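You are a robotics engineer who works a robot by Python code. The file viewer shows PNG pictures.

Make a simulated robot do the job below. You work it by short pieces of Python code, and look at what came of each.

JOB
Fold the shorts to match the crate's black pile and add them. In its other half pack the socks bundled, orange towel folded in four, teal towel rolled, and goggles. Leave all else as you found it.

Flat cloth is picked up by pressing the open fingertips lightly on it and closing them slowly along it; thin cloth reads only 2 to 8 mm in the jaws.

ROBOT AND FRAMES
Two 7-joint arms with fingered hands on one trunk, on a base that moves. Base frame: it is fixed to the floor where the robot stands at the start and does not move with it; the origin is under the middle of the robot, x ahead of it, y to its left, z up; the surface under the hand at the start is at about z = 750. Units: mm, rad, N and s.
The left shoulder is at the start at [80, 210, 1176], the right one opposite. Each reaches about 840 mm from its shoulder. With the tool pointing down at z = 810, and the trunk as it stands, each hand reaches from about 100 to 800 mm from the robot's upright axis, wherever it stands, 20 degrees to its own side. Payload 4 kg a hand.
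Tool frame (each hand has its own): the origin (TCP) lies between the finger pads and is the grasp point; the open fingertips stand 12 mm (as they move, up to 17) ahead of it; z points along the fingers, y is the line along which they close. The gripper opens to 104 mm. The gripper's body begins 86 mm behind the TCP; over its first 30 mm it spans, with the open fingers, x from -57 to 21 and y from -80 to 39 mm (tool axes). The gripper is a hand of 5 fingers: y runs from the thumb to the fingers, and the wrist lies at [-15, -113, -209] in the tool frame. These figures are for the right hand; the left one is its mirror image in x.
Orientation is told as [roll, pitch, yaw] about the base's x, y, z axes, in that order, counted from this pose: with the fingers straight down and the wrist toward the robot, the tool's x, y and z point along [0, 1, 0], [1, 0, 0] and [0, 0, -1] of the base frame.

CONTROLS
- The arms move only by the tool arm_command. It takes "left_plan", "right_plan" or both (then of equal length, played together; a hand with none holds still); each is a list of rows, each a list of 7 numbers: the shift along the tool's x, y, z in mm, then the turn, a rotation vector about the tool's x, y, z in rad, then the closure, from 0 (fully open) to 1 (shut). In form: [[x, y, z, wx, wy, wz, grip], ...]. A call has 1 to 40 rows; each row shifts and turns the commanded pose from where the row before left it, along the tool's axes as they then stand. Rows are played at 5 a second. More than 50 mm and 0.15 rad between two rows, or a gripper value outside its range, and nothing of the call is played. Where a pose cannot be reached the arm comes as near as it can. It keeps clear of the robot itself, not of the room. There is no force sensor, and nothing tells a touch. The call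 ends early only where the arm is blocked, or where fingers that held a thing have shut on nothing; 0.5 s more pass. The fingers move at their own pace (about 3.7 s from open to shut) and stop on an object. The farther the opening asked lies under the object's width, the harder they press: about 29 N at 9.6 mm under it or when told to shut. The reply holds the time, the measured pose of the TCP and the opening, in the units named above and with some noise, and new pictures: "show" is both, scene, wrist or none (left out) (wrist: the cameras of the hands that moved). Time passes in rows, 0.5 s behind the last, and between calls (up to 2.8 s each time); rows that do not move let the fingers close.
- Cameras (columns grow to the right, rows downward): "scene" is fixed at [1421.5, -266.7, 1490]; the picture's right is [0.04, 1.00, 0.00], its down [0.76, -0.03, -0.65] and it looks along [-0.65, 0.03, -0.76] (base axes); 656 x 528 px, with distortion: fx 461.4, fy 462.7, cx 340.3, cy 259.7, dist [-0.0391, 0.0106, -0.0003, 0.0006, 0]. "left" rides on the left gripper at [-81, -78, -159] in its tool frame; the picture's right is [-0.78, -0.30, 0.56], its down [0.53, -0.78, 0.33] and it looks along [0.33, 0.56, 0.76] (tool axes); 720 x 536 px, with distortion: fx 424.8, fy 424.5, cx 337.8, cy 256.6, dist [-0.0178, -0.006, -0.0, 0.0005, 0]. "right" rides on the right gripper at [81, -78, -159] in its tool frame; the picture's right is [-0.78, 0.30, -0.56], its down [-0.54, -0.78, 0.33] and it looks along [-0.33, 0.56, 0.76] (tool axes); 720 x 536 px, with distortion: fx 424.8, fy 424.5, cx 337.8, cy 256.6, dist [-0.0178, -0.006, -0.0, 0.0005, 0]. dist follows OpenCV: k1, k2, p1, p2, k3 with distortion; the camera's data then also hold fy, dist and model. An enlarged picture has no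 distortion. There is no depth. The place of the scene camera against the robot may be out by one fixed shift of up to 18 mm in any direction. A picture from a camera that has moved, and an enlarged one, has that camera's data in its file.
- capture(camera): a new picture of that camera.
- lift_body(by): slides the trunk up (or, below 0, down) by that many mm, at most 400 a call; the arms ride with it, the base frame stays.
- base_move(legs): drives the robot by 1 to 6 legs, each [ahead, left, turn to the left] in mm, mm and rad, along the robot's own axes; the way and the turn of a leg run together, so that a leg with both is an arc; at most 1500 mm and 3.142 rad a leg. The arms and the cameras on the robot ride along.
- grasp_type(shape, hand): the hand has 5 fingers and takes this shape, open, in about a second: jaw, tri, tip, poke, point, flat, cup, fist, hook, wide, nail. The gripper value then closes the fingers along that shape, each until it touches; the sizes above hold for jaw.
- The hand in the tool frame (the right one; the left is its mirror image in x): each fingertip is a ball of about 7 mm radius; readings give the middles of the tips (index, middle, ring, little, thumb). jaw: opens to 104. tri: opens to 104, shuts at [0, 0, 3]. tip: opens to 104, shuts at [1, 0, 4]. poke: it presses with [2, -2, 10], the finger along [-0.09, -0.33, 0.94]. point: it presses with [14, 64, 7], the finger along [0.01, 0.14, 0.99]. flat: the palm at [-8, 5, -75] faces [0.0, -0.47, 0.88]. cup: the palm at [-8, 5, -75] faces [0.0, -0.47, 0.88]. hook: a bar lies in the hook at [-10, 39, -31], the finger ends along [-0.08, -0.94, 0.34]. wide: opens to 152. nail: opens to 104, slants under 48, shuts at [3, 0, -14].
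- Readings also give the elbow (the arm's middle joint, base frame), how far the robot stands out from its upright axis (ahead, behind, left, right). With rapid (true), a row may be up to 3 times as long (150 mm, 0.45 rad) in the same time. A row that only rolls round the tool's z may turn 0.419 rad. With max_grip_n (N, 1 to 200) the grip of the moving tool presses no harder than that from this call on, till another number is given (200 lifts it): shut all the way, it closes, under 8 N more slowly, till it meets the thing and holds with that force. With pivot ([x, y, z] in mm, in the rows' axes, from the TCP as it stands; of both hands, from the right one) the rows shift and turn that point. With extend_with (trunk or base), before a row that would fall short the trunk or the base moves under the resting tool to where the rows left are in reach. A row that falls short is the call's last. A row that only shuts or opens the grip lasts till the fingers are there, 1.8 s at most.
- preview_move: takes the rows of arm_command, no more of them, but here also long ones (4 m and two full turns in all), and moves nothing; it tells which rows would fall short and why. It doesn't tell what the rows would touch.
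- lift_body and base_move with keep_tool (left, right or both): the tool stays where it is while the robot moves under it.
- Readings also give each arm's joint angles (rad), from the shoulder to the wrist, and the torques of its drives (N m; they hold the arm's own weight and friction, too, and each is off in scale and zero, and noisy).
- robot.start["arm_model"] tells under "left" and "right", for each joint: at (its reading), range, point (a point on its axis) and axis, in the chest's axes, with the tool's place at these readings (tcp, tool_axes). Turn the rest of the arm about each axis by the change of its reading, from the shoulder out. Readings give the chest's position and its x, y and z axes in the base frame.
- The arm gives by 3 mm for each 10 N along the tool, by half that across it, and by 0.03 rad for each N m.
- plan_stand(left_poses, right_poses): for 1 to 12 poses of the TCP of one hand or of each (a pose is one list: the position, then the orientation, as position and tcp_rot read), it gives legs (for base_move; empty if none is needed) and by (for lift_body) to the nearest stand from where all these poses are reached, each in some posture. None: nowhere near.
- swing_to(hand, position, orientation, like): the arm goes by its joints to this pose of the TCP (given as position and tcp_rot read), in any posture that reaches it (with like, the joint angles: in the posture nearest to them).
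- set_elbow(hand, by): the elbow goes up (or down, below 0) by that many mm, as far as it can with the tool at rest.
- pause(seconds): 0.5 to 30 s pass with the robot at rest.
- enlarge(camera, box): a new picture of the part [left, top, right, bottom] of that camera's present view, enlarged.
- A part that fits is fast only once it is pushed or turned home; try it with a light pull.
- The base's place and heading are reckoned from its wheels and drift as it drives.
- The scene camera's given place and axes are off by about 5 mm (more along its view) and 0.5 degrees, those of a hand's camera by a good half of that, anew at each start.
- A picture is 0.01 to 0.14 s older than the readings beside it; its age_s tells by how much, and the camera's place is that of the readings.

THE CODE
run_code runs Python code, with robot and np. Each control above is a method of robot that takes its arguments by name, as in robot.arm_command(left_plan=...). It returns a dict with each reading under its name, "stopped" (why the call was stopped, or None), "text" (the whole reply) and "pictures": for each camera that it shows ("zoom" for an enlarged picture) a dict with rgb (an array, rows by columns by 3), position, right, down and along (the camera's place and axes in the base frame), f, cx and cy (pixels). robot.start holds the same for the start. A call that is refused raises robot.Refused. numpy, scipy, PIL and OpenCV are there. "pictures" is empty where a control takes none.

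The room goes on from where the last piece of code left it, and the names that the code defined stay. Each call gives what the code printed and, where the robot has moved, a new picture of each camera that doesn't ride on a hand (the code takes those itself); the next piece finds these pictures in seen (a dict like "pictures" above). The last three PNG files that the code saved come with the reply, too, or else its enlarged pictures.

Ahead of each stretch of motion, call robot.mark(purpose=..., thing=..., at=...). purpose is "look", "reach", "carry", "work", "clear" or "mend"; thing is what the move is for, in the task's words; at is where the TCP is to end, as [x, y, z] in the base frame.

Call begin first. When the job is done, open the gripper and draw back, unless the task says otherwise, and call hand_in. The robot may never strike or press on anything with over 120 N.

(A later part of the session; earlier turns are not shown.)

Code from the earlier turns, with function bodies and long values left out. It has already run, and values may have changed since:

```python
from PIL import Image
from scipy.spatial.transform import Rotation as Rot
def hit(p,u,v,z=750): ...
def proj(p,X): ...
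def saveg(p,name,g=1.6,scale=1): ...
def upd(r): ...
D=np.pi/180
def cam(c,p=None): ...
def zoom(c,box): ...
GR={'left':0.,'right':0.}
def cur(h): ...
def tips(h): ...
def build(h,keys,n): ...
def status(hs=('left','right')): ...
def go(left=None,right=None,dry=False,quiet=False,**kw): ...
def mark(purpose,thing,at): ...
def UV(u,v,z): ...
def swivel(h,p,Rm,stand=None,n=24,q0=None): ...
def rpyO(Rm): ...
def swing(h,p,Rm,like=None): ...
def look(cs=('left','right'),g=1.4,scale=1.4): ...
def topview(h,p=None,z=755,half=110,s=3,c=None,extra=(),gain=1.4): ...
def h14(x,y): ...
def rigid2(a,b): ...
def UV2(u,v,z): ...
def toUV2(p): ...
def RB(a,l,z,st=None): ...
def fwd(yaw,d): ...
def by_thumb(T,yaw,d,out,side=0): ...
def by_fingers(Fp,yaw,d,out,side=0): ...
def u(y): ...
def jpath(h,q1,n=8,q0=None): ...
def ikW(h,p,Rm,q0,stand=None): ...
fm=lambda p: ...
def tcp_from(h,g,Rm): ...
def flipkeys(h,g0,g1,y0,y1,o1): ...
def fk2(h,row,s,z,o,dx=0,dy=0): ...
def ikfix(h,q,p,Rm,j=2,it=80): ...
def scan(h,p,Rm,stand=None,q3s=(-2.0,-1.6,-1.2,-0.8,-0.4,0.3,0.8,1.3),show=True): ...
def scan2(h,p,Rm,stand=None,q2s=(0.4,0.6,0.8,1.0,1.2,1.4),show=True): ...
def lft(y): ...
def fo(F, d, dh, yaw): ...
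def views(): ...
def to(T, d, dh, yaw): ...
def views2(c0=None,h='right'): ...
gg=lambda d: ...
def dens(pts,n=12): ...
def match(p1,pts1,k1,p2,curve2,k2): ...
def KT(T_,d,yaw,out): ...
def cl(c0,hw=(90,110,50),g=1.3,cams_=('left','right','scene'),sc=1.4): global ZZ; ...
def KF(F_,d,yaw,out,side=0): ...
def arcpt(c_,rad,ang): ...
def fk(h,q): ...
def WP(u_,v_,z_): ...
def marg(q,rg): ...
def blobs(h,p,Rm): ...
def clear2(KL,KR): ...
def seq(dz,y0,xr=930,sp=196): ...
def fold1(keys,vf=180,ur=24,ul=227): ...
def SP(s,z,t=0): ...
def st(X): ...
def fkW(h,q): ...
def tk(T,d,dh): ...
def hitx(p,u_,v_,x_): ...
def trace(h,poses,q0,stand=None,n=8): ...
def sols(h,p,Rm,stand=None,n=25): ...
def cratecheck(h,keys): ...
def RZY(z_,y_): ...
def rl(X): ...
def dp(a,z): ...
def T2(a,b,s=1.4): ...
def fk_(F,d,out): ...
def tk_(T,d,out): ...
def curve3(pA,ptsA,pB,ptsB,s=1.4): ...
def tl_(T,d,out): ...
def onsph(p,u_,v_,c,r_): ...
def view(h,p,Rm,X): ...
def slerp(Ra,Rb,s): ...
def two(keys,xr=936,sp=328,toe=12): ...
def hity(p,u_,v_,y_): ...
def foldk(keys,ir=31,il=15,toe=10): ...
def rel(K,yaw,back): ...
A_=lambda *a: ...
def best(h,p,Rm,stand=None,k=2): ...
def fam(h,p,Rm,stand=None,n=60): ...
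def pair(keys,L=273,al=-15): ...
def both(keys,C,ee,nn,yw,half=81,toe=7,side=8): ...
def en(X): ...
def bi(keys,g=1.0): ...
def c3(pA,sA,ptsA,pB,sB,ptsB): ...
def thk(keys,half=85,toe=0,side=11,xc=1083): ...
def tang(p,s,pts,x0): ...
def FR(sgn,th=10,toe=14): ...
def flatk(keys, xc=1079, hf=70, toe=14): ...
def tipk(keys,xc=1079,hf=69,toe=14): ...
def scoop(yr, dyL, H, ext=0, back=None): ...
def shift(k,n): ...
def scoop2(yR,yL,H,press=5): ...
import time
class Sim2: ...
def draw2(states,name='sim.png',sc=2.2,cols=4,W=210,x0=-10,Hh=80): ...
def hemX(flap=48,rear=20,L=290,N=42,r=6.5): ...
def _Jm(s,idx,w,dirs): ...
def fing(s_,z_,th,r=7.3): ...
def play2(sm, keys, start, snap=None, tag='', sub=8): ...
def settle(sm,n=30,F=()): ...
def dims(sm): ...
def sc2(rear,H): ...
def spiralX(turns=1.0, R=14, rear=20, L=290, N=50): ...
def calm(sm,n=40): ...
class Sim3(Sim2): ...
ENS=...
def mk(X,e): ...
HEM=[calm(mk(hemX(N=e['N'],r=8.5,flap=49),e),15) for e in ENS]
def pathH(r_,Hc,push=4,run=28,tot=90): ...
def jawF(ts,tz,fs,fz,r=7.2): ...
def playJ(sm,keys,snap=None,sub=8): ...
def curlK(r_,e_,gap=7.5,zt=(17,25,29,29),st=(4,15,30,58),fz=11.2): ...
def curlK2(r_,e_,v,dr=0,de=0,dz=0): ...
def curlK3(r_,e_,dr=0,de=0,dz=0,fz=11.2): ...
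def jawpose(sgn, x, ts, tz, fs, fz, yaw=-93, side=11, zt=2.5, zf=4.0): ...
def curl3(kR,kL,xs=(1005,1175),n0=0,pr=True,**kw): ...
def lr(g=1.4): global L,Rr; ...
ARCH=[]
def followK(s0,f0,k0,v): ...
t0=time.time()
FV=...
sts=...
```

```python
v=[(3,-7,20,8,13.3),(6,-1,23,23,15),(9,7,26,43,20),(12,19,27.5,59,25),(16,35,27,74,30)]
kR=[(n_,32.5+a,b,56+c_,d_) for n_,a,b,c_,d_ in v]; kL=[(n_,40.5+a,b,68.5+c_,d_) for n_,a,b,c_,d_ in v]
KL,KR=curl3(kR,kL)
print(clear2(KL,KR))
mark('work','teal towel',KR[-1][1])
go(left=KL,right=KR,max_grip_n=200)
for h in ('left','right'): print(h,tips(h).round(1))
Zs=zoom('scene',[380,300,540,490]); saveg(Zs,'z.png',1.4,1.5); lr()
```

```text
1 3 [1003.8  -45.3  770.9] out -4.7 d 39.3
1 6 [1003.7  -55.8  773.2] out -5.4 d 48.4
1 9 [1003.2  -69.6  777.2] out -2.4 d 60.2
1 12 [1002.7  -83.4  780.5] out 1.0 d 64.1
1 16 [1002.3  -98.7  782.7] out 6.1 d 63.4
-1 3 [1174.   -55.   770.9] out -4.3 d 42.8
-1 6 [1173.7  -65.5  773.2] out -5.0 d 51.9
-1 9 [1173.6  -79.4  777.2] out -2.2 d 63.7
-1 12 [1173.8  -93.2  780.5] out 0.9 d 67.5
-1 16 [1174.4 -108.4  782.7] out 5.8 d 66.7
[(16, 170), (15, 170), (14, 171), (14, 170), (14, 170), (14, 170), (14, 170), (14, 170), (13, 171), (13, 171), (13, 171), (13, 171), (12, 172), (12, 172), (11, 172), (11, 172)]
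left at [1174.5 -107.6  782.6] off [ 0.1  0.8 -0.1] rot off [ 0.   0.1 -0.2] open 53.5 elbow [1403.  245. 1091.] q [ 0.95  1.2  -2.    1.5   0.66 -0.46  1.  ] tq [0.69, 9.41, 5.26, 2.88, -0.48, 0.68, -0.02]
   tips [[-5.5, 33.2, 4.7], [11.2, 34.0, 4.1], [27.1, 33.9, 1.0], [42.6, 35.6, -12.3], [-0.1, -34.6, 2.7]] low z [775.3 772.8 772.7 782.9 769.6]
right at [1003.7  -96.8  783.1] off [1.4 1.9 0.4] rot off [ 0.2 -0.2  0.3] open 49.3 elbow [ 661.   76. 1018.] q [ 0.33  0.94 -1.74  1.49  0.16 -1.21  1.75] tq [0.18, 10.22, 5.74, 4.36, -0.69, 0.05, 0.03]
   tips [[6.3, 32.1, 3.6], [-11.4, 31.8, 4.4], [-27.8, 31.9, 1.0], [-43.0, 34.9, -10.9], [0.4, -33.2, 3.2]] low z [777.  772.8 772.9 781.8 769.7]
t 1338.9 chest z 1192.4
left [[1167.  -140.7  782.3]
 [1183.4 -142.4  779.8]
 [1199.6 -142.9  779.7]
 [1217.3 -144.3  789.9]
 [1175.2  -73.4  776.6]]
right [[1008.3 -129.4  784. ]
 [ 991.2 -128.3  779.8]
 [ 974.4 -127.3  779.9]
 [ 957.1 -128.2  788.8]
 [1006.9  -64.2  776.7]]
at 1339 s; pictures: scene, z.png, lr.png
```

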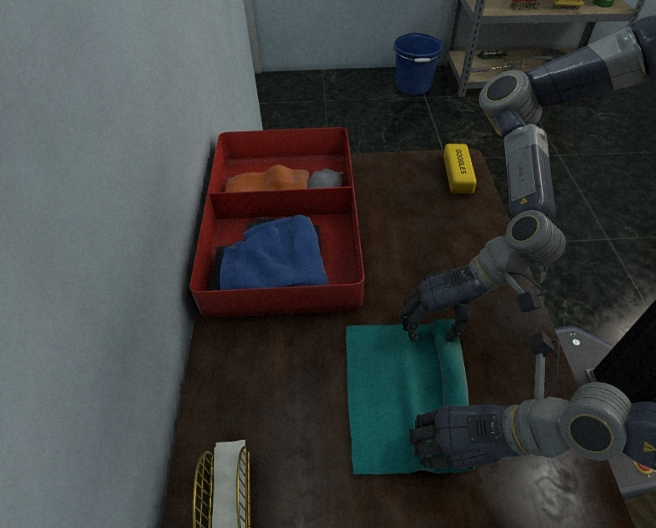

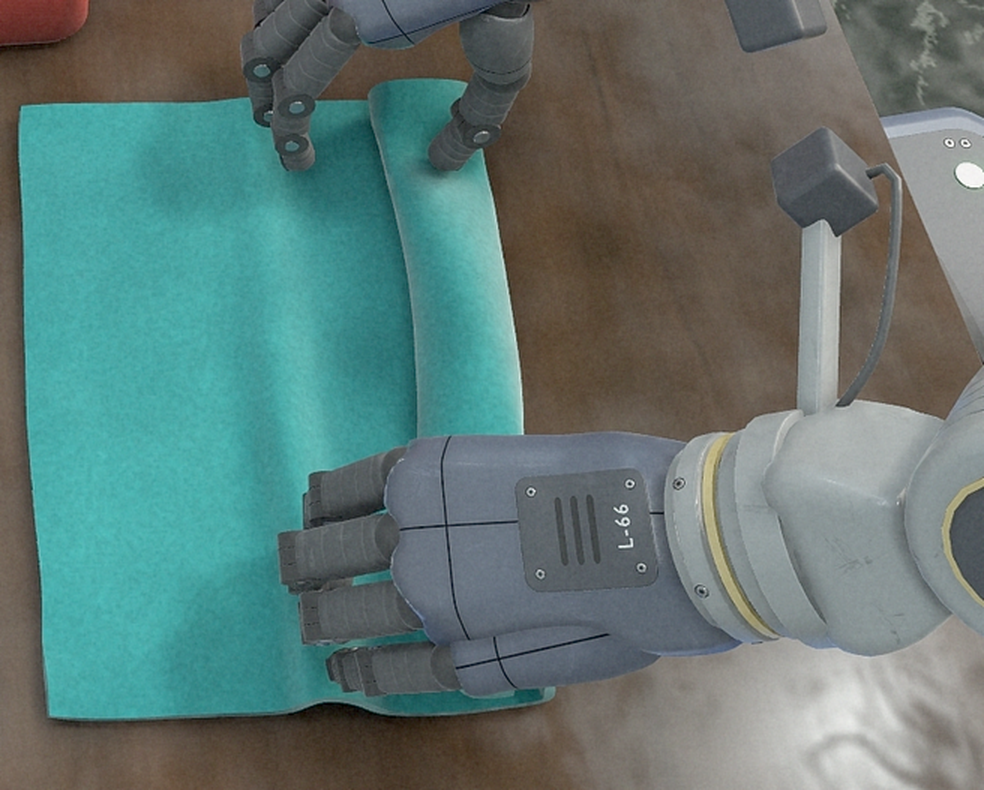

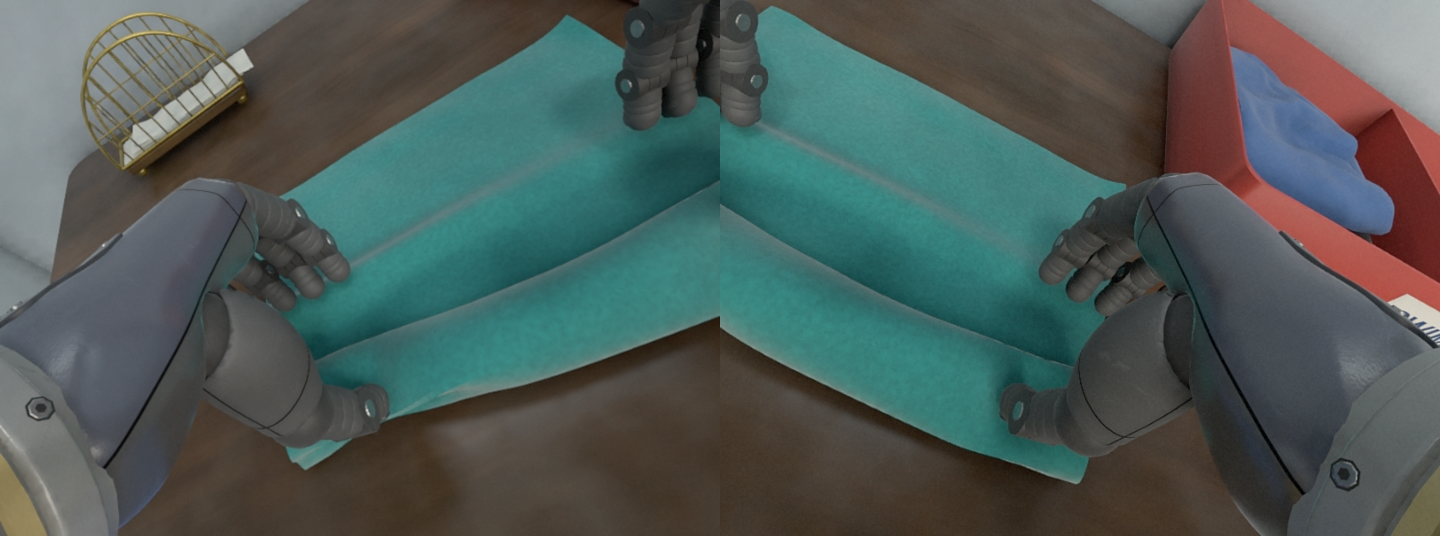

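```python
Z3=zoom('left',[270,330,500,490]); Z4=zoom('right',[170,340,400,500])
ims=[np.asarray(z_['rgb']) for z_ in (Z3,Z4)]; Image.fromarray((255*(np.hstack(ims)/255.)**(1/1.3)).astype(np.uint8)).save('z3.png')
Z1=zoom('scene',[420,305,490,361]); Z2=zoom('scene',[410,440,490,490])
ims=[np.asarray(z_['rgb']) for z_ in (Z1,Z2)]; Image.fromarray((255*(np.hstack(ims)/255.)**(1/1.5)).astype(np.uint8)).save('z1.png')
```

```text
at 1339 s; pictures: z3.png, z1.png
```

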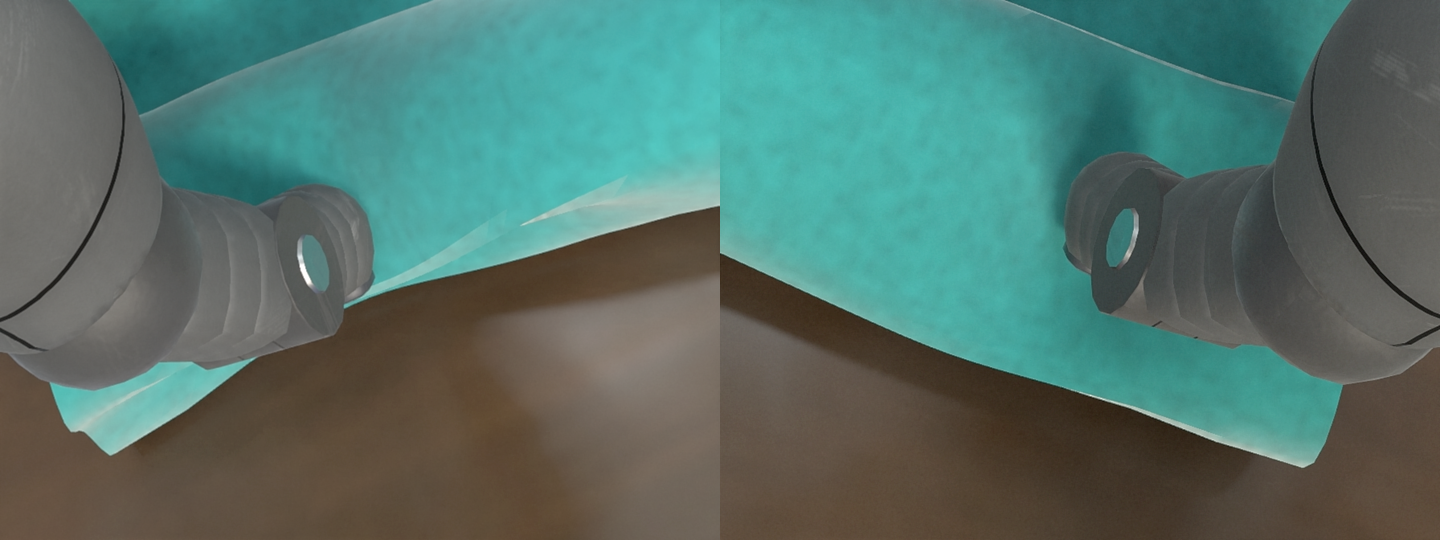

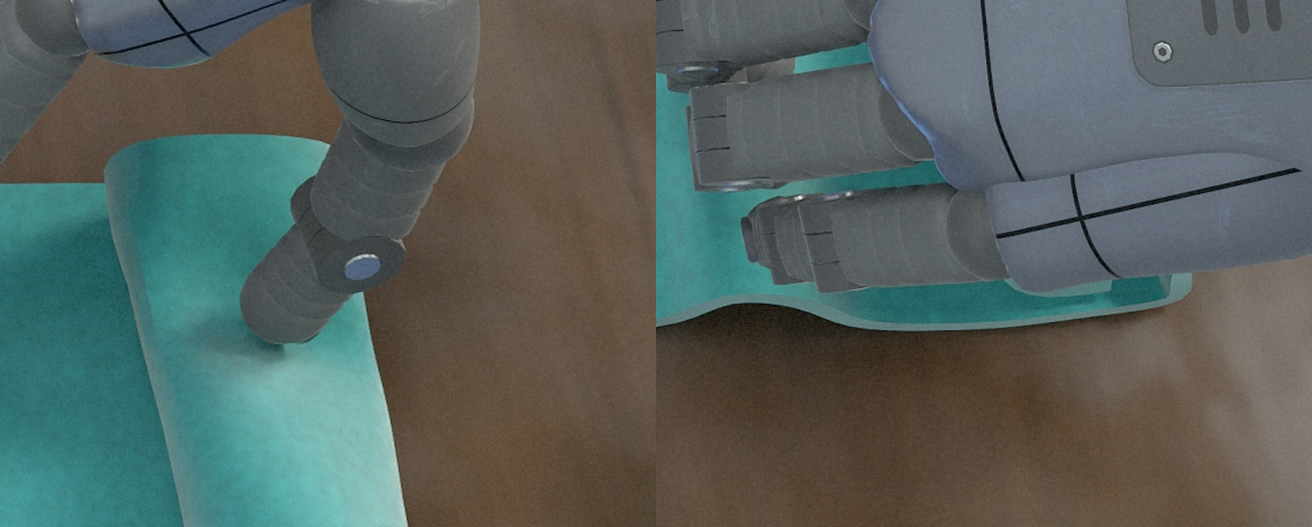

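```python
sR,sL=65.5,74.5
kR=[(3,sR,14.5,sR+63,24),(7,sR-13,14.3,sR+50,24),(11,sR-11,36,sR+52,46),(14,sR-14,56,sR+48,72)]
kL=[(3,sL,14.5,sL+66,24),(7,sL-19,14.3,sL+47,24),(11,sL-17,36,sL+49,46),(14,sL-20,56,sL+45,72)]
KL,KR=curl3(kR,kL)
KL=[k[:3]+(None,) for k in KL]; KR=[k[:3]+(None,) for k in KR]
print(clear2(KL,KR))
mark('work','teal towel',KR[1][1])
go(left=KL,right=KR)
Zs=zoom('scene',[380,300,540,490]); saveg(Zs,'z.png',1.4,1.5); lr()
```

```text
1 3 [1001.6  -96.6  773.4] out 11.8 d 64.8
1 7 [1001.6  -83.6  773.3] out 12.0 d 64.9
1 11 [1001.6  -85.6  795.2] out 12.3 d 64.9
1 14 [1001.1  -81.8  818.1] out 17.7 d 65.5
-1 3 [1175.1 -106.6  773.4] out 11.5 d 66.4
-1 7 [1175.1  -87.6  773.3] out 11.7 d 66.5
-1 11 [1175.1  -89.6  795.2] out 12.0 d 66.5
-1 14 [1175.7  -85.8  818.1] out 17.3 d 66.9
[(10, 173), (9, 173), (8, 174), (8, 174), (8, 174), (8, 174), (8, 174), (8, 174), (8, 174), (8, 174), (8, 174), (7, 174), (6, 174), (5, 175)]
left at [1175.3  -84.6  818.4] off [-0.4  1.2  0.3] rot off [0.  0.1 0.1] open 53.6 elbow [1399.  327. 1036.] q [ 1.23  0.99 -1.95  1.72  0.26 -0.51  1.05] tq [-0.3, 7.93, 4.67, 3.9, -0.47, 0.89, -0.05]
   tips [[-5.5, 33.2, 4.7], [11.2, 34.0, 4.1], [27.1, 33.9, 1.0], [42.6, 35.6, -12.3], [-0.1, -34.6, 2.7]] low z [817.7 815.3 815.1 825.1 798.8]
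right at [1002.1  -80.   819.1] off [1.  1.7 1. ] rot off [ 0.4 -0.3  0.1] open 49.9 elbow [ 665.   79. 1014.] q [ 0.31  0.92 -1.81  1.62 -0.08 -1.41  1.89] tq [0.35, 8.53, 5.86, 4.53, -0.74, -0.09, 0.01]
   tips [[6.3, 32.1, 3.6], [-11.4, 31.8, 4.4], [-27.8, 31.9, 1.0], [-43.0, 34.9, -10.9], [0.4, -33.2, 3.2]] low z [819.3 815.  815.  824.  799.5]
t 1342.1 chest z 1193.3
at 1342 s; pictures: scene, z.png, lr.png
```

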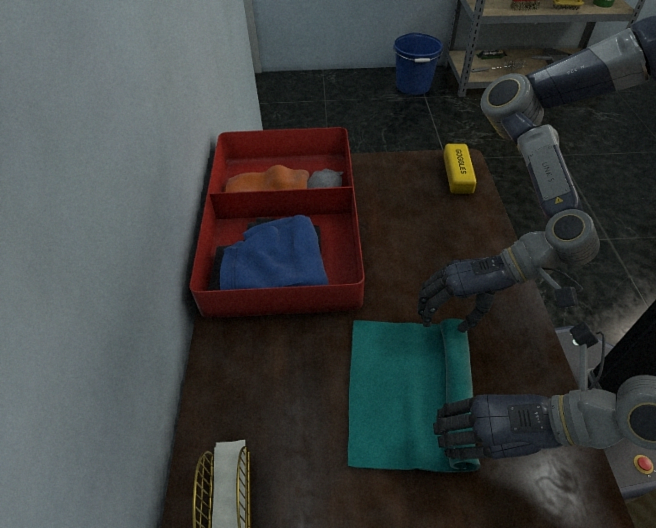

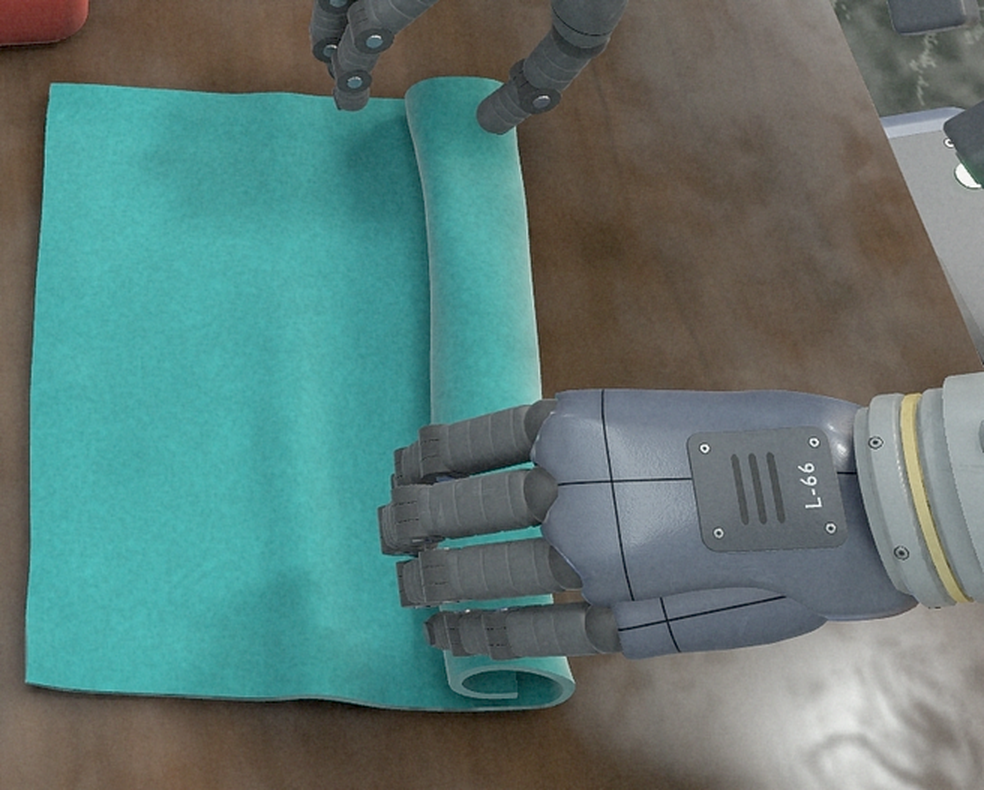

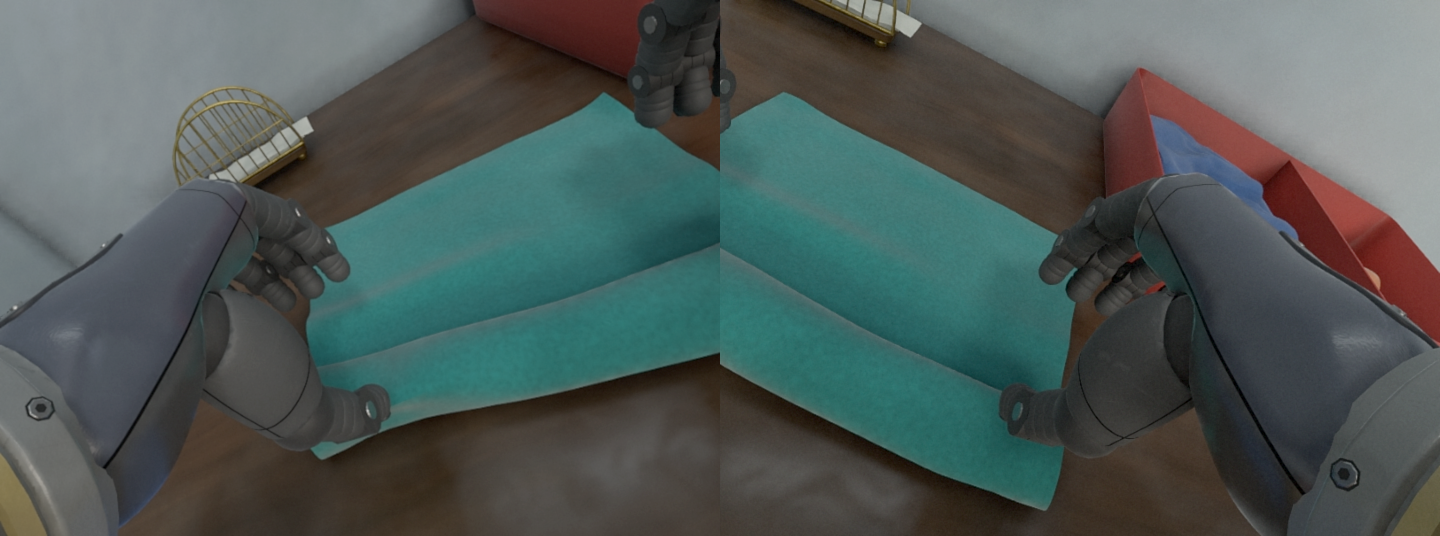

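```python
for p_ in [(405,100),(423,200),(430,300),(431,410),(446,670)]: print('front',hit(Zs,p_[0]/1.5,p_[1]/1.5,761).round(1))
for p_ in [(520,160),(530,260),(540,385),(575,685)]: print('rear',hit(Zs,p_[0]/1.5,p_[1]/1.5,766).round(1))
for p_ in [(50,84),(38,250),(31,450),(26,682)]: print('far',hit(Zs,p_[0]/1.5,p_[1]/1.5,754).round(1))
for p_ in [(400,98),(480,708)]: print('side',hit(Zs,p_[0]/1.5,p_[1]/1.5,754).round(1))
Z2=zoom('scene',[430,445,490,485]); saveg(Z2,'z2.png',1.4,1.3)
```

```text
front [971.2 -72.9 761. ]
front [1021.2  -74.5  761. ]
front [1067.4  -80.4  761. ]
front [1114.2  -89.1  761. ]
front [1211.8 -102.5  761. ]
rear [1006.6  -30.4  766. ]
rear [1053.9  -36.9  766. ]
rear [1108.1  -45.3  766. ]
rear [1220.3  -58.7  766. ]
far [ 951.  -229.5  754. ]
far [1033.6 -239.8  754. ]
far [1120.4 -247.6  754. ]
far [1207.  -254.3  754. ]
side [965.7 -73.  754. ]
side [1223.3  -91.2  754. ]
at 1342 s; pictures: z2.png
```

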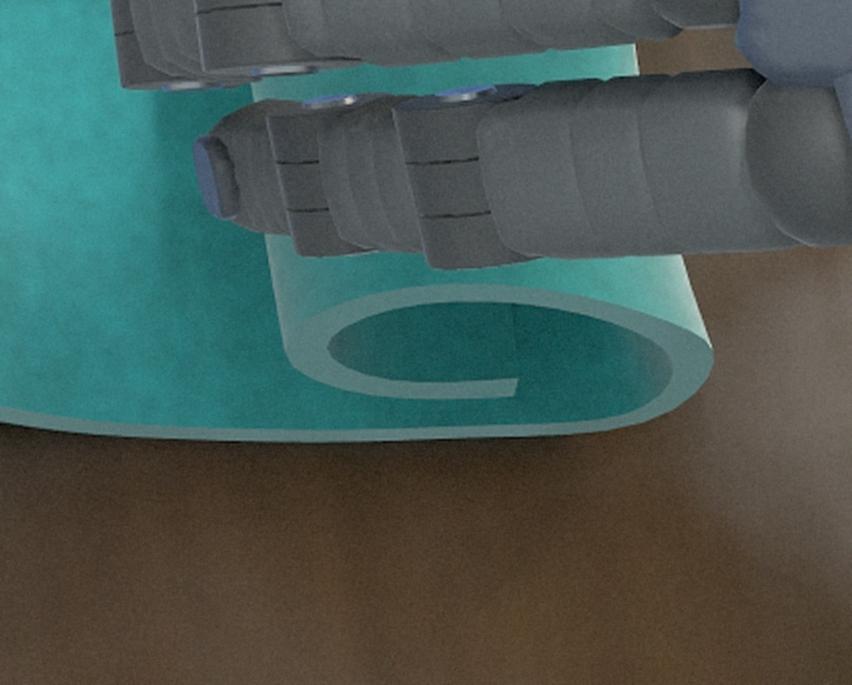

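```python
def stroke(r_,Hc,run,tot,push=2):
    a=r_+push-7
    return [(2,r_-9,7.5,20),(4,a,8,20),(7,a+run*.22,7.5+(Hc-7.5)*.42,19),(10,a+run*.55,7.5+(Hc-7.5)*.8,16),(13,a+run,Hc,12),(17,a+(run+tot)/2,Hc,9),(21,a+tot,Hc-1,7)]
CORE=[]
for e in ENS:
    sm=calm(mk(spiralX(1.08,17.6,rear=20,N=e['N']),e),25); CORE.append(sm); print(np.round(dims(sm),1))
t0=time.time(); sts=[]; S15={}
for Hc,run,tot in ((28,42,90),(31,42,90),(31,52,100),(34,46,100)):
    res=[]
    for j,h_ in enumerate(CORE):
        sm=h_.copy(); r_=dims(sm)[0]
        o_=play2(sm,stroke(r_,Hc,run,tot),(r_-12,12,20),snap=(7,10,13,15,17,21),sub=6)
        if (Hc,run)==(31,42): sts+=o_
        S15[Hc,run,j]=sm; d_=dims(sm); res.append('%.2f@%.0f s%.0f'%(d_[3],d_[0]-r_,sm.x[-1,0]-h_.x[-1,0]))
    print(Hc,run,tot,res,round(time.time()-t0,1))
draw2(sts,cols=6,sc=1.7,W=150,Hh=62)
```

```text
[ 15.9  42.3  27.4   1.  224.5]
[ 16.2  41.8  28.1   1.  224.5]
[ 10.4  41.8  27.6   1.  224. ]
[ 14.3  43.   27.6   1.  223.8]
[ 17.5  40.8  27.2   1.  224.4]
[ 17.1  41.3  27.8   1.  224.3]
28 42 90 ['1.54@53 s0', '1.55@52 s0', '1.55@54 s2', '1.65@51 s0', '1.02@21 s2', '1.61@54 s2'] 4.3
31 42 90 ['1.55@47 s0', '1.58@49 s0', '1.00@13 s2', '1.48@39 s0', '1.07@18 s2', '1.73@54 s0'] 8.5
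31 52 100 ['1.57@51 s0', '1.58@51 s0', '1.59@59 s2', '1.48@39 s0', '1.04@19 s2', '1.59@49 s0'] 12.6
34 46 100 ['1.02@10 s0', '1.50@40 s0', '1.00@12 s2', '1.00@-2 s0', '1.06@14 s2', '1.52@45 s0'] 16.1
at 1342 s; pictures: sim.png
```

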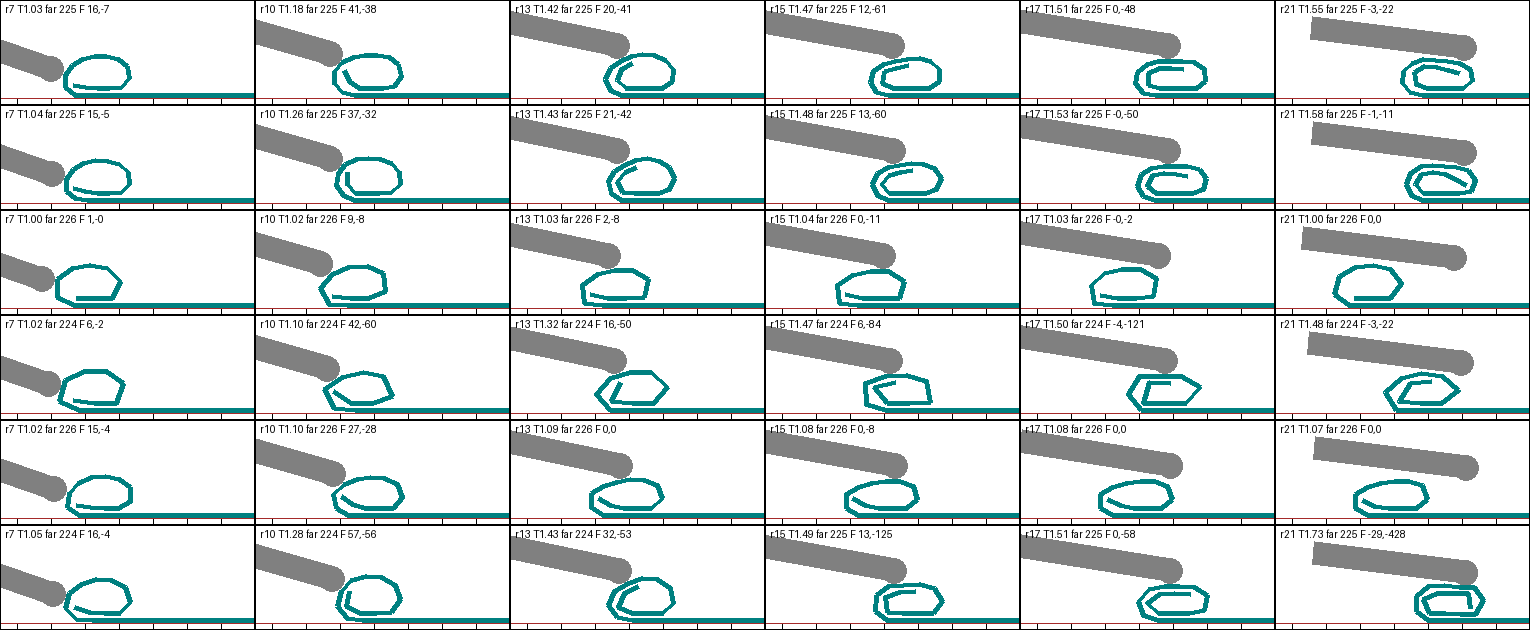

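```python
for h in ('left','right'):
    upd(robot.grasp_type(shape='flat',hand=h)); GR[h]=0.0
def tk1(sgn,keys,O,yaw,hf=69,toe=14,ds=0,dz=0):
    f=A_(np.cos(yaw*D),np.sin(yaw*D),0); e=A_(-f[1],f[0],0); K=[]
    for n_,s_,z_,th in keys:
        Rm=Rot.from_euler('z',(yaw+90)*D).as_matrix()@FR(sgn,th,toe)
        K.append((n_,A_(O[0],O[1],750+z_+dz)-e*sgn*hf+f*(s_+ds)-Rm@A_(-11*sgn,106,-19.3),Rm,0.0))
    return K
def tippath(h,K):
    sg=1 if h=='right' else -1
    return np.array([p_+Rm@A_(-11*sg,106,-19.3) for p_,Rm in build(h,K,K[-1][0])[1]])
O1=(1097,-43.7); yw=-96.5
ks=[(7,-2,58,12),(10,-17,30,19),(13,-14,9,20)]+shift(stroke(0,29,48,90,push=3),13)
KR=tk1(1,ks,O1,yw,ds=1.0,dz=0.0); KL=tk1(-1,ks,O1,yw,ds=1.0,dz=1.2)
go(left=KL,right=KR,dry=True); print(clear2(KL,KR))
print(tippath('right',KR).round().tolist()); print(tippath('left',KL).round().tolist())
```

```text
left max step 27.8 rot 0.048
right max step 31.4 rot 0.041
every row is in reach
left fingertips at the last pose, as now bent (base frame): [[1167.0, -105.0, 781.0], [1185.0, -123.0, 780.0], [1209.0, -122.0, 780.0], [1238.0, -105.0, 782.0], [1155.0, -54.0, 788.0]]
right fingertips at the last pose, as now bent (base frame): [[1068.0, -95.0, 774.0], [1049.0, -110.0, 775.0], [1025.0, -102.0, 770.0], [1000.0, -83.0, 778.0], [1093.0, -45.0, 786.0]]
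left model: max err 0.2 lowest elbow [1385.  354. 1009.] last elbow [1385.  354. 1009.] q [ 1.34  0.87 -2.16  1.48  0.03 -0.08  0.85]
right model: max err 0.2 lowest elbow [709. 113. 969.] last elbow [704.  92. 990.] q [ 0.16  0.79 -2.01  1.4  -0.26 -1.35  1.99]
[(3, 171), (2, 167), (2, 164), (3, 161), (5, 159), (7, 158), (10, 158), (10, 157), (10, 158), (10, 158), (10, 158), (10, 158), (10, 158), (10, 158), (10, 158), (10, 158), (10, 158), (10, 158), (10, 158), (10, 158), (10, 158), (10, 158), (10, 158), (10, 158), (10, 158), (10, 158), (10, 158), (10, 158), (10, 158), (10, 158), (10, 158), (10, 158), (10, 158), (10, 158)]
[[985.0, -147.0, 856.0], [994.0, -121.0, 847.0], [1003.0, -98.0, 838.0], [1010.0, -78.0, 830.0], [1017.0, -60.0, 822.0], [1023.0, -46.0, 815.0], [1029.0, -35.0, 808.0], [1029.0, -27.0, 798.0], [1030.0, -22.0, 789.0], [1030.0, -20.0, 780.0], [1030.0, -21.0, 772.0], [1030.0, -22.0, 764.0], [1030.0, -23.0, 759.0], [1030.0, -25.0, 758.0], [1029.0, -28.0, 758.0], [1029.0, -30.0, 758.0], [1029.0, -33.0, 758.0], [1028.0, -36.0, 760.0], [1028.0, -39.0, 764.0], [1028.0, -43.0, 767.0], [1027.0, -48.0, 770.0], [1026.0, -53.0, 773.0], [1026.0, -59.0, 775.0], [1025.0, -66.0, 777.0], [1024.0, -74.0, 778.0], [1023.0, -81.0, 779.0], [1023.0, -86.0, 779.0], [1022.0, -92.0, 779.0], [1022.0, -97.0, 779.0], [1021.0, -101.0, 779.0], [1020.0, -107.0, 779.0], [1020.0, -112.0, 778.0], [1019.0, -117.0, 778.0], [1019.0, -122.0, 778.0]]
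[[1188.0, -157.0, 856.0], [1185.0, -133.0, 847.0], [1181.0, -112.0, 838.0], [1177.0, -93.0, 830.0], [1174.0, -76.0, 823.0], [1170.0, -62.0, 816.0], [1166.0, -51.0, 809.0], [1166.0, -43.0, 800.0], [1167.0, -37.0, 791.0], [1167.0, -36.0, 781.0], [1167.0, -36.0, 773.0], [1167.0, -37.0, 765.0], [1167.0, -39.0, 760.0], [1167.0, -41.0, 759.0], [1166.0, -44.0, 759.0], [1166.0, -46.0, 759.0], [1166.0, -49.0, 759.0], [1166.0, -52.0, 761.0], [1165.0, -55.0, 765.0], [1165.0, -59.0, 768.0], [1164.0, -63.0, 771.0], [1164.0, -69.0, 774.0], [1163.0, -75.0, 776.0], [1162.0, -82.0, 778.0], [1161.0, -89.0, 779.0], [1160.0, -96.0, 780.0], [1160.0, -102.0, 780.0], [1159.0, -107.0, 780.0], [1159.0, -112.0, 780.0], [1158.0, -117.0, 780.0], [1157.0, -122.0, 780.0], [1157.0, -128.0, 780.0], [1156.0, -133.0, 779.0], [1156.0, -138.0, 779.0]]
at 1344 s; pictures: scene
```

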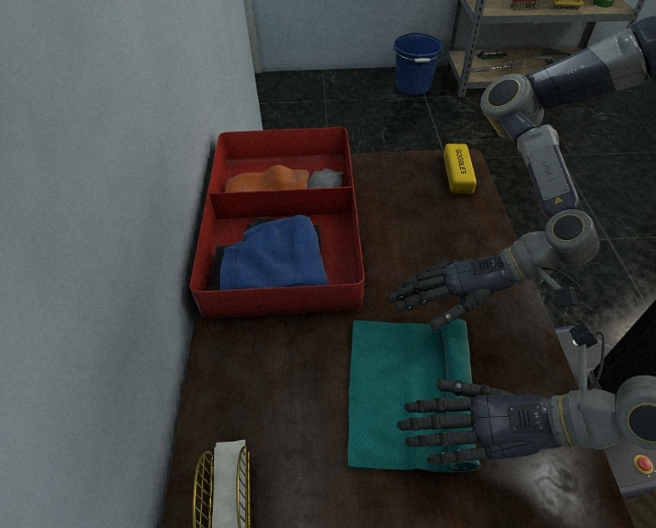

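```python
KR=tk1(1,ks[:-2],O1,yw,ds=1.0,dz=0.0); KL=tk1(-1,ks[:-2],O1,yw,ds=1.0,dz=1.2)
mark('work','teal towel',KR[-1][1])
go(left=KL,right=KR)
def look(u=None):
    global Zs,Z2
    for h in ('left','right'): print(h,tips(h)[:3].round(1).tolist())
    Zs=zoom('scene',[330,300,520,490]); saveg(Zs,'z.png',1.4,1.5)
    if u is None: u=proj(cam('scene'),A_(1215,tips('left')[1][1]-5,765))[0][0]-40
    Z2=zoom('scene',[u,435,u+80,490]); saveg(Z2,'z2.png',1.4,1.1); lr()
look()
```

```text
left at [ 1.1815e+03 -3.0000e-01  7.3220e+02] off [ 0.3  1.  -0.3] rot off [0.1 0.  0. ] open 0.0 elbow [1405.  373. 1042.] q [ 1.42  1.   -2.28  1.64  0.08 -0.15  0.89] tq [0.22, 6.52, 4.06, 4.79, -0.24, 0.88, -0.08]
   tips [[-12.6, 95.6, -25.1], [11.1, 106.3, -19.9], [33.3, 97.7, -24.1], [55.5, 75.1, -36.5], [-40.3, 55.0, -46.7]] low z [776.6 773.4 773.9 778.3 787.4]
right at [1025.8   18.   731.4] off [1.2 1.3 0.1] rot off [ 0.3 -0.3  0.3] open 96.0 elbow [702.  98. 984.] q [ 0.16  0.77 -2.    1.52 -0.21 -1.44  1.96] tq [0.57, 7.7, 4.6, 5.37, -0.73, -0.45, 0.0]
   tips [[11.5, 96.2, -25.1], [-11.1, 106.2, -19.6], [-32.8, 98.0, -23.5], [-55.5, 76.0, -36.3], [41.0, 57.7, -47.3]] low z [775.8 772.  772.3 777.1 788.1]
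t 1349.6 chest z 1193.6
left [[1142.9, -76.4, 783.6], [1160.9, -95.5, 780.4], [1185.1, -94.4, 780.9]]
right [[1045.5, -65.6, 782.8], [1024.7, -79.6, 779.0], [1001.9, -73.6, 779.3]]
at 1350 s; pictures: scene, z.png, z2.png, lr.png
```

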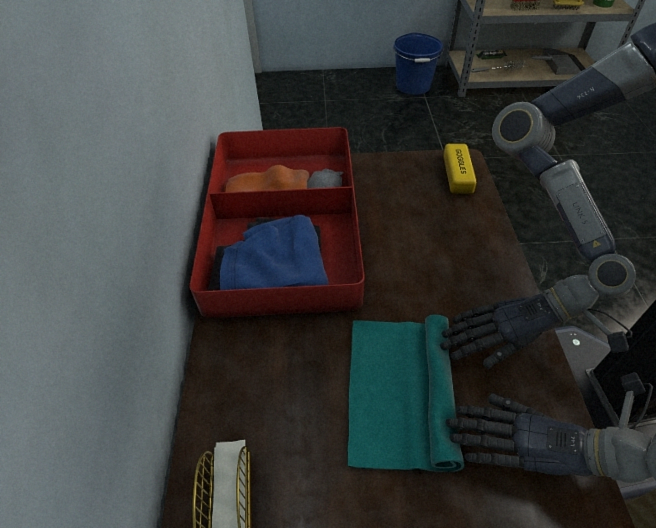

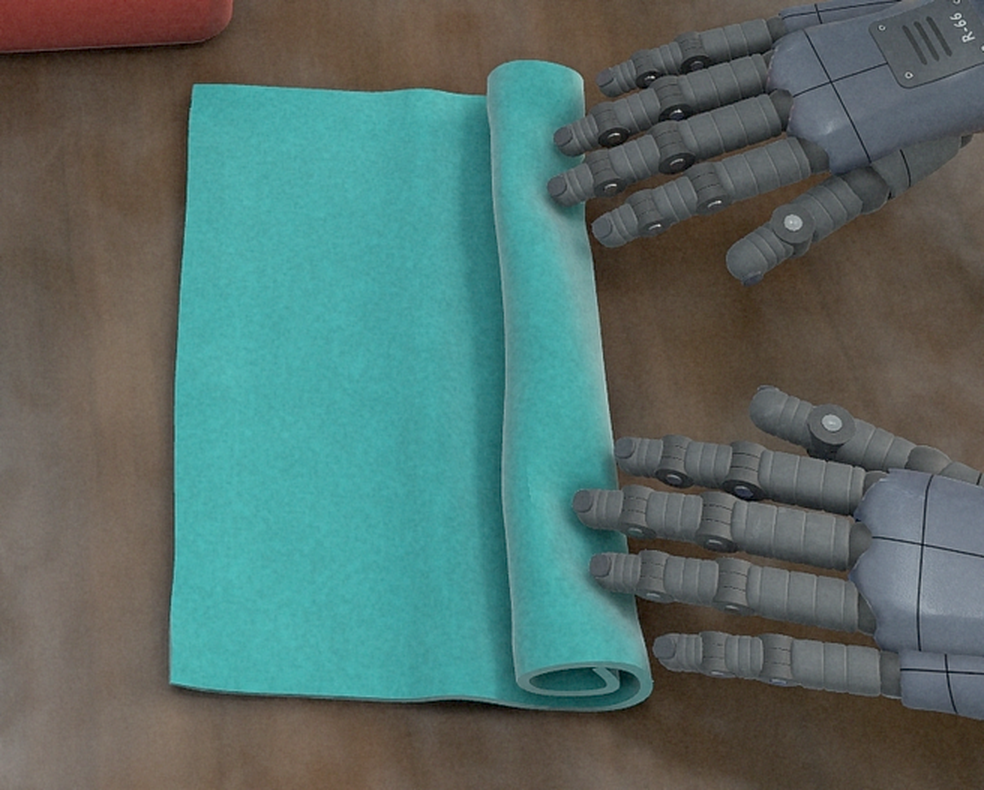

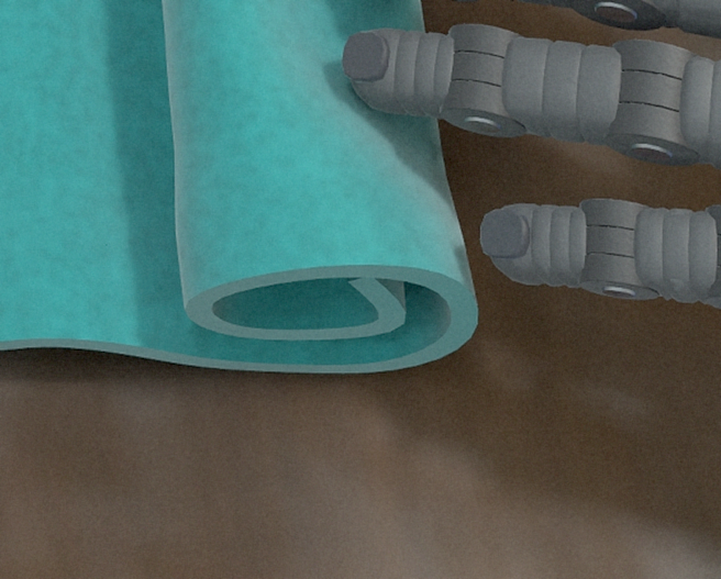

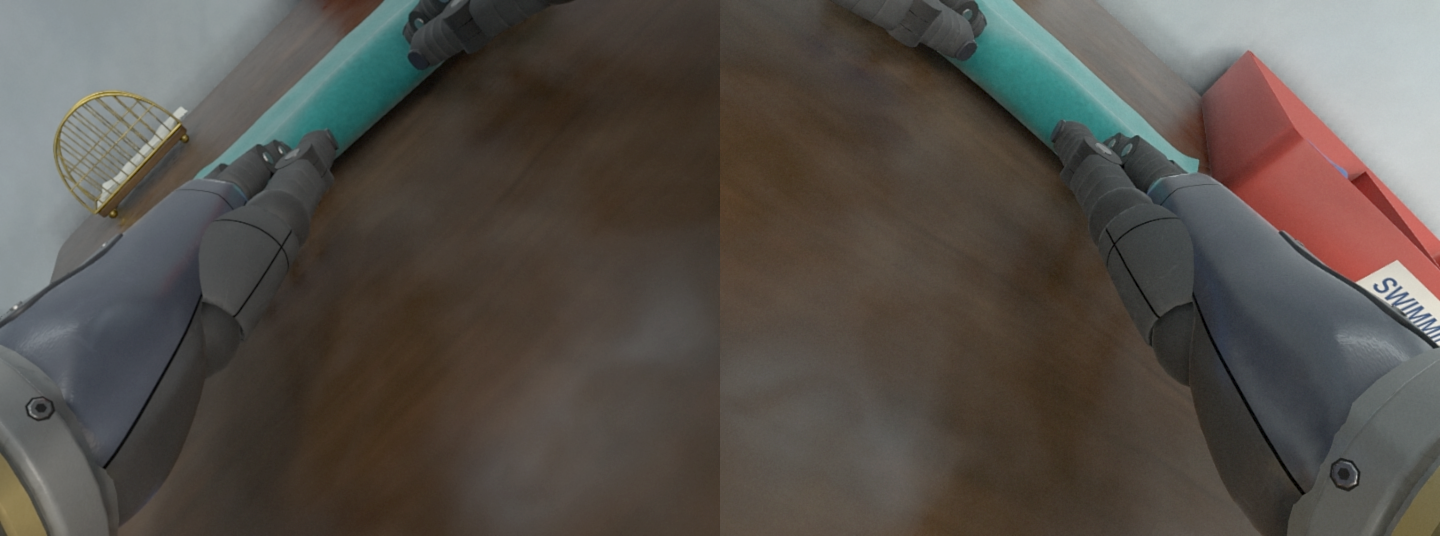

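```python
k2=[(4,65,30.5,9),(8,86,30,7)]
KR=tk1(1,k2,O1,yw,ds=1.0,dz=0.0); KL=tk1(-1,k2,O1,yw,ds=1.0,dz=0.3)
mark('work','teal towel',KR[-1][1])
go(left=KL,right=KR,quiet=True); look()
```

```text
left [[1137.5, -117.4, 781.9], [1155.4, -136.8, 780.2], [1179.6, -135.7, 780.4]]
right [[1040.3, -107.0, 782.3], [1019.4, -121.2, 780.1], [996.7, -115.1, 780.1]]
at 1352 s; pictures: scene, z.png, z2.png, lr.png
```

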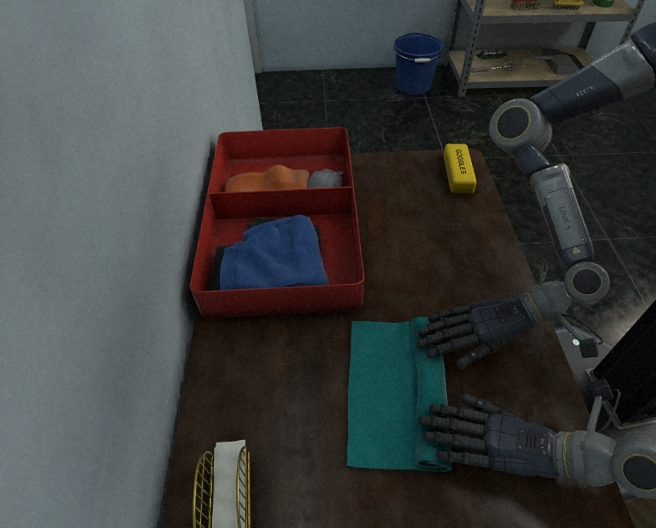

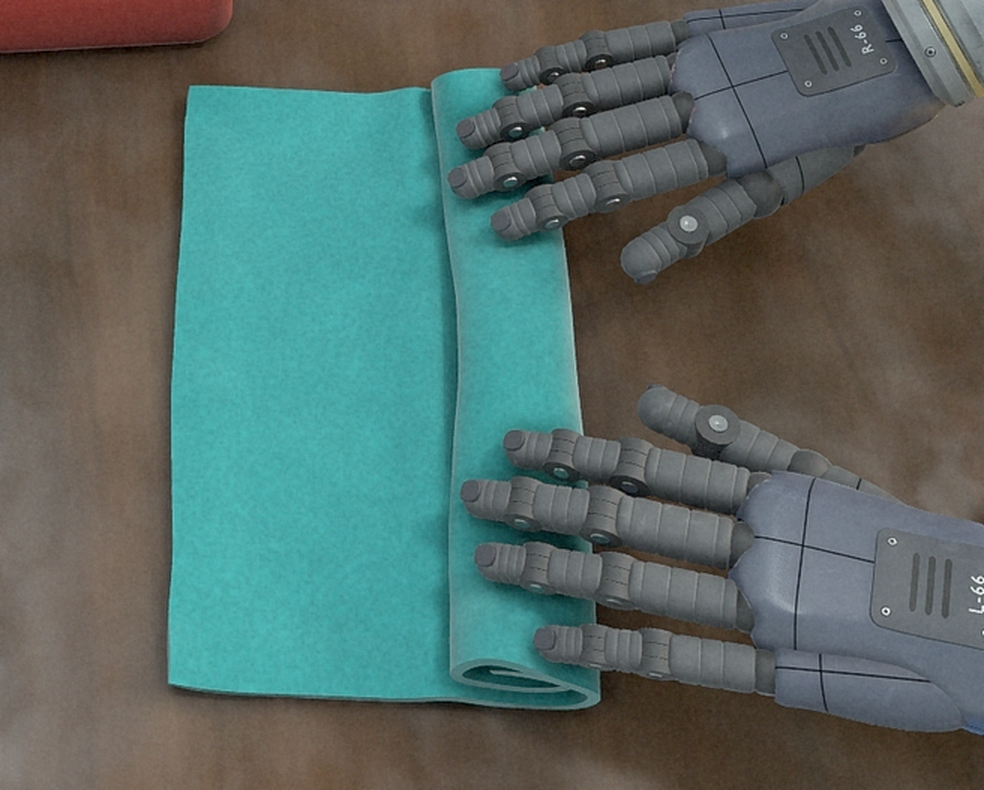

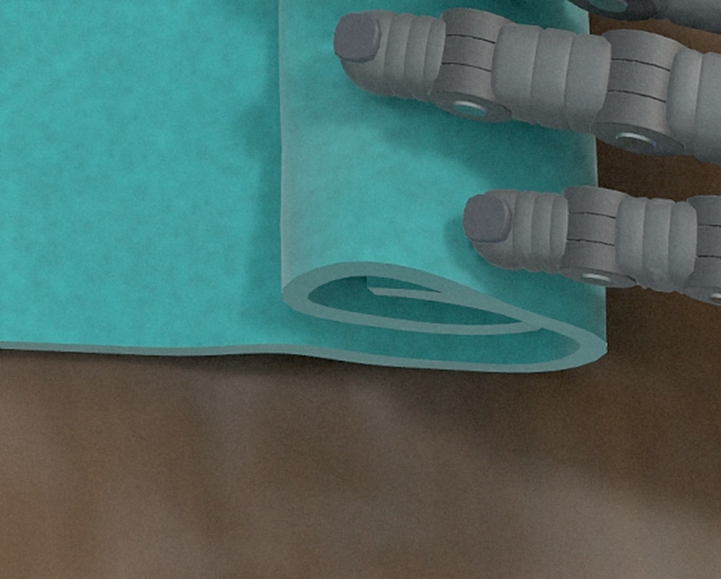

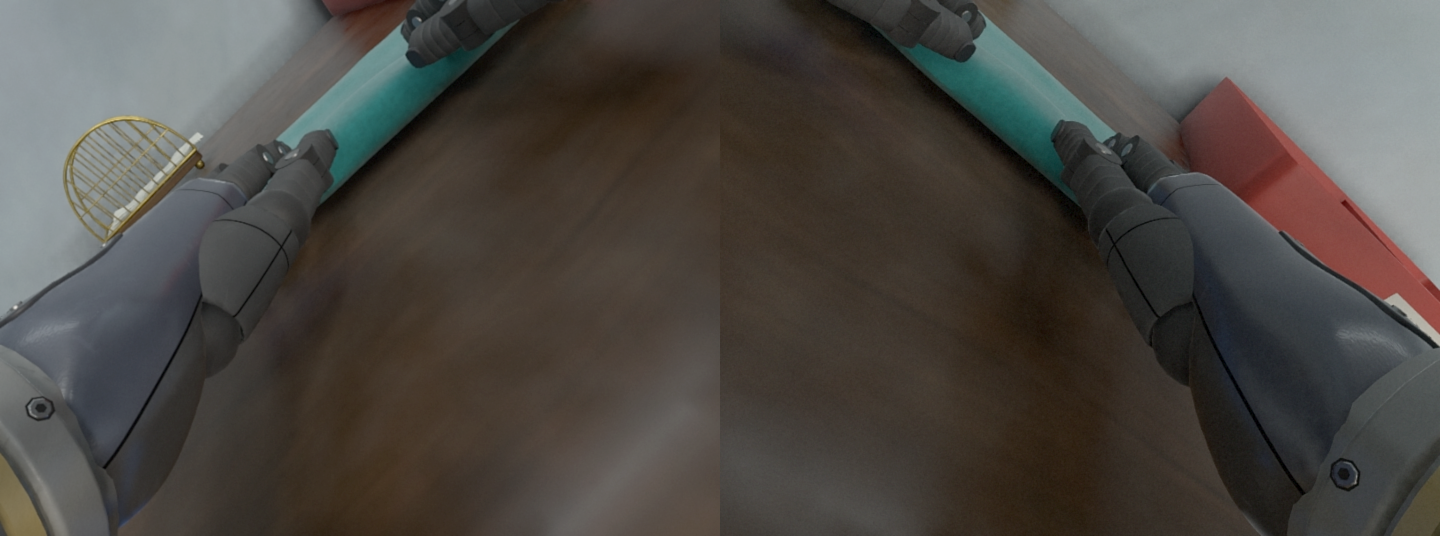

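```python
def loc(P,O=O1,yaw=-96.5):
    f=A_(np.cos(yaw*D),np.sin(yaw*D),0); e=A_(-f[1],f[0],0); d_=np.array(P[:2])-np.array(O[:2]); return np.round([d_@e[:2],d_@f[:2]],1)
for p_ in [(563,225),(575,330),(582,420),(601,690)]: print('rear',loc(hit(Zs,p_[0]/1.5,p_[1]/1.5,763)))
for p_ in [(431,90),(446,220),(458,360),(449,520),(450,668)]: print('front',loc(hit(Zs,p_[0]/1.5,p_[1]/1.5,760)))
for p_ in [(188,87),(173,350),(168,683)]: print('far',loc(hit(Zs,p_[0]/1.5,p_[1]/1.5,754)))
# model: release after stroke 1
t0=time.time(); sts=[]; R15=[]
for j,h_ in enumerate(CORE):
    sm=h_.copy(); r_=dims(sm)[0]; k=stroke(r_,29 if j!=4 else 26,48 if j!=4 else 60,90 if j!=4 else 110,push=3)
    play2(sm,k,(r_-12,12,20),sub=6); d0=dims(sm); sts.append((sm.x.copy(),sm.F.copy(),str(np.round(d0,1))))
    back=fing(d0[0]-16,7.5,20); e_=k[-1]
    for i in range(30): sm.step([fing(e_[1],e_[2]+i*0.6,e_[3]),back])
    settle(sm,20,[fing(e_[1],e_[2]+18,e_[3]),back]); d1=dims(sm); sts.append((sm.x.copy(),sm.F.copy(),str(np.round(d1,1)))); R15.append((sm,d0[0]-16))
draw2(sts,cols=6,sc=1.7,W=150,Hh=62)
```

```text
rear [-58.6  42.5]
rear [-11.1  41.2]
rear [26.9 41.5]
rear [127.7  42.8]
front [-124.1   95.6]
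front [-59.3  91.2]
front [ 3.7 88.5]
front [68.9 94.5]
front [122.9  96. ]
far [-122.2  204. ]
far [  4.4 203.3]
far [133.3 197.6]
at 1352 s; pictures: sim.png
```

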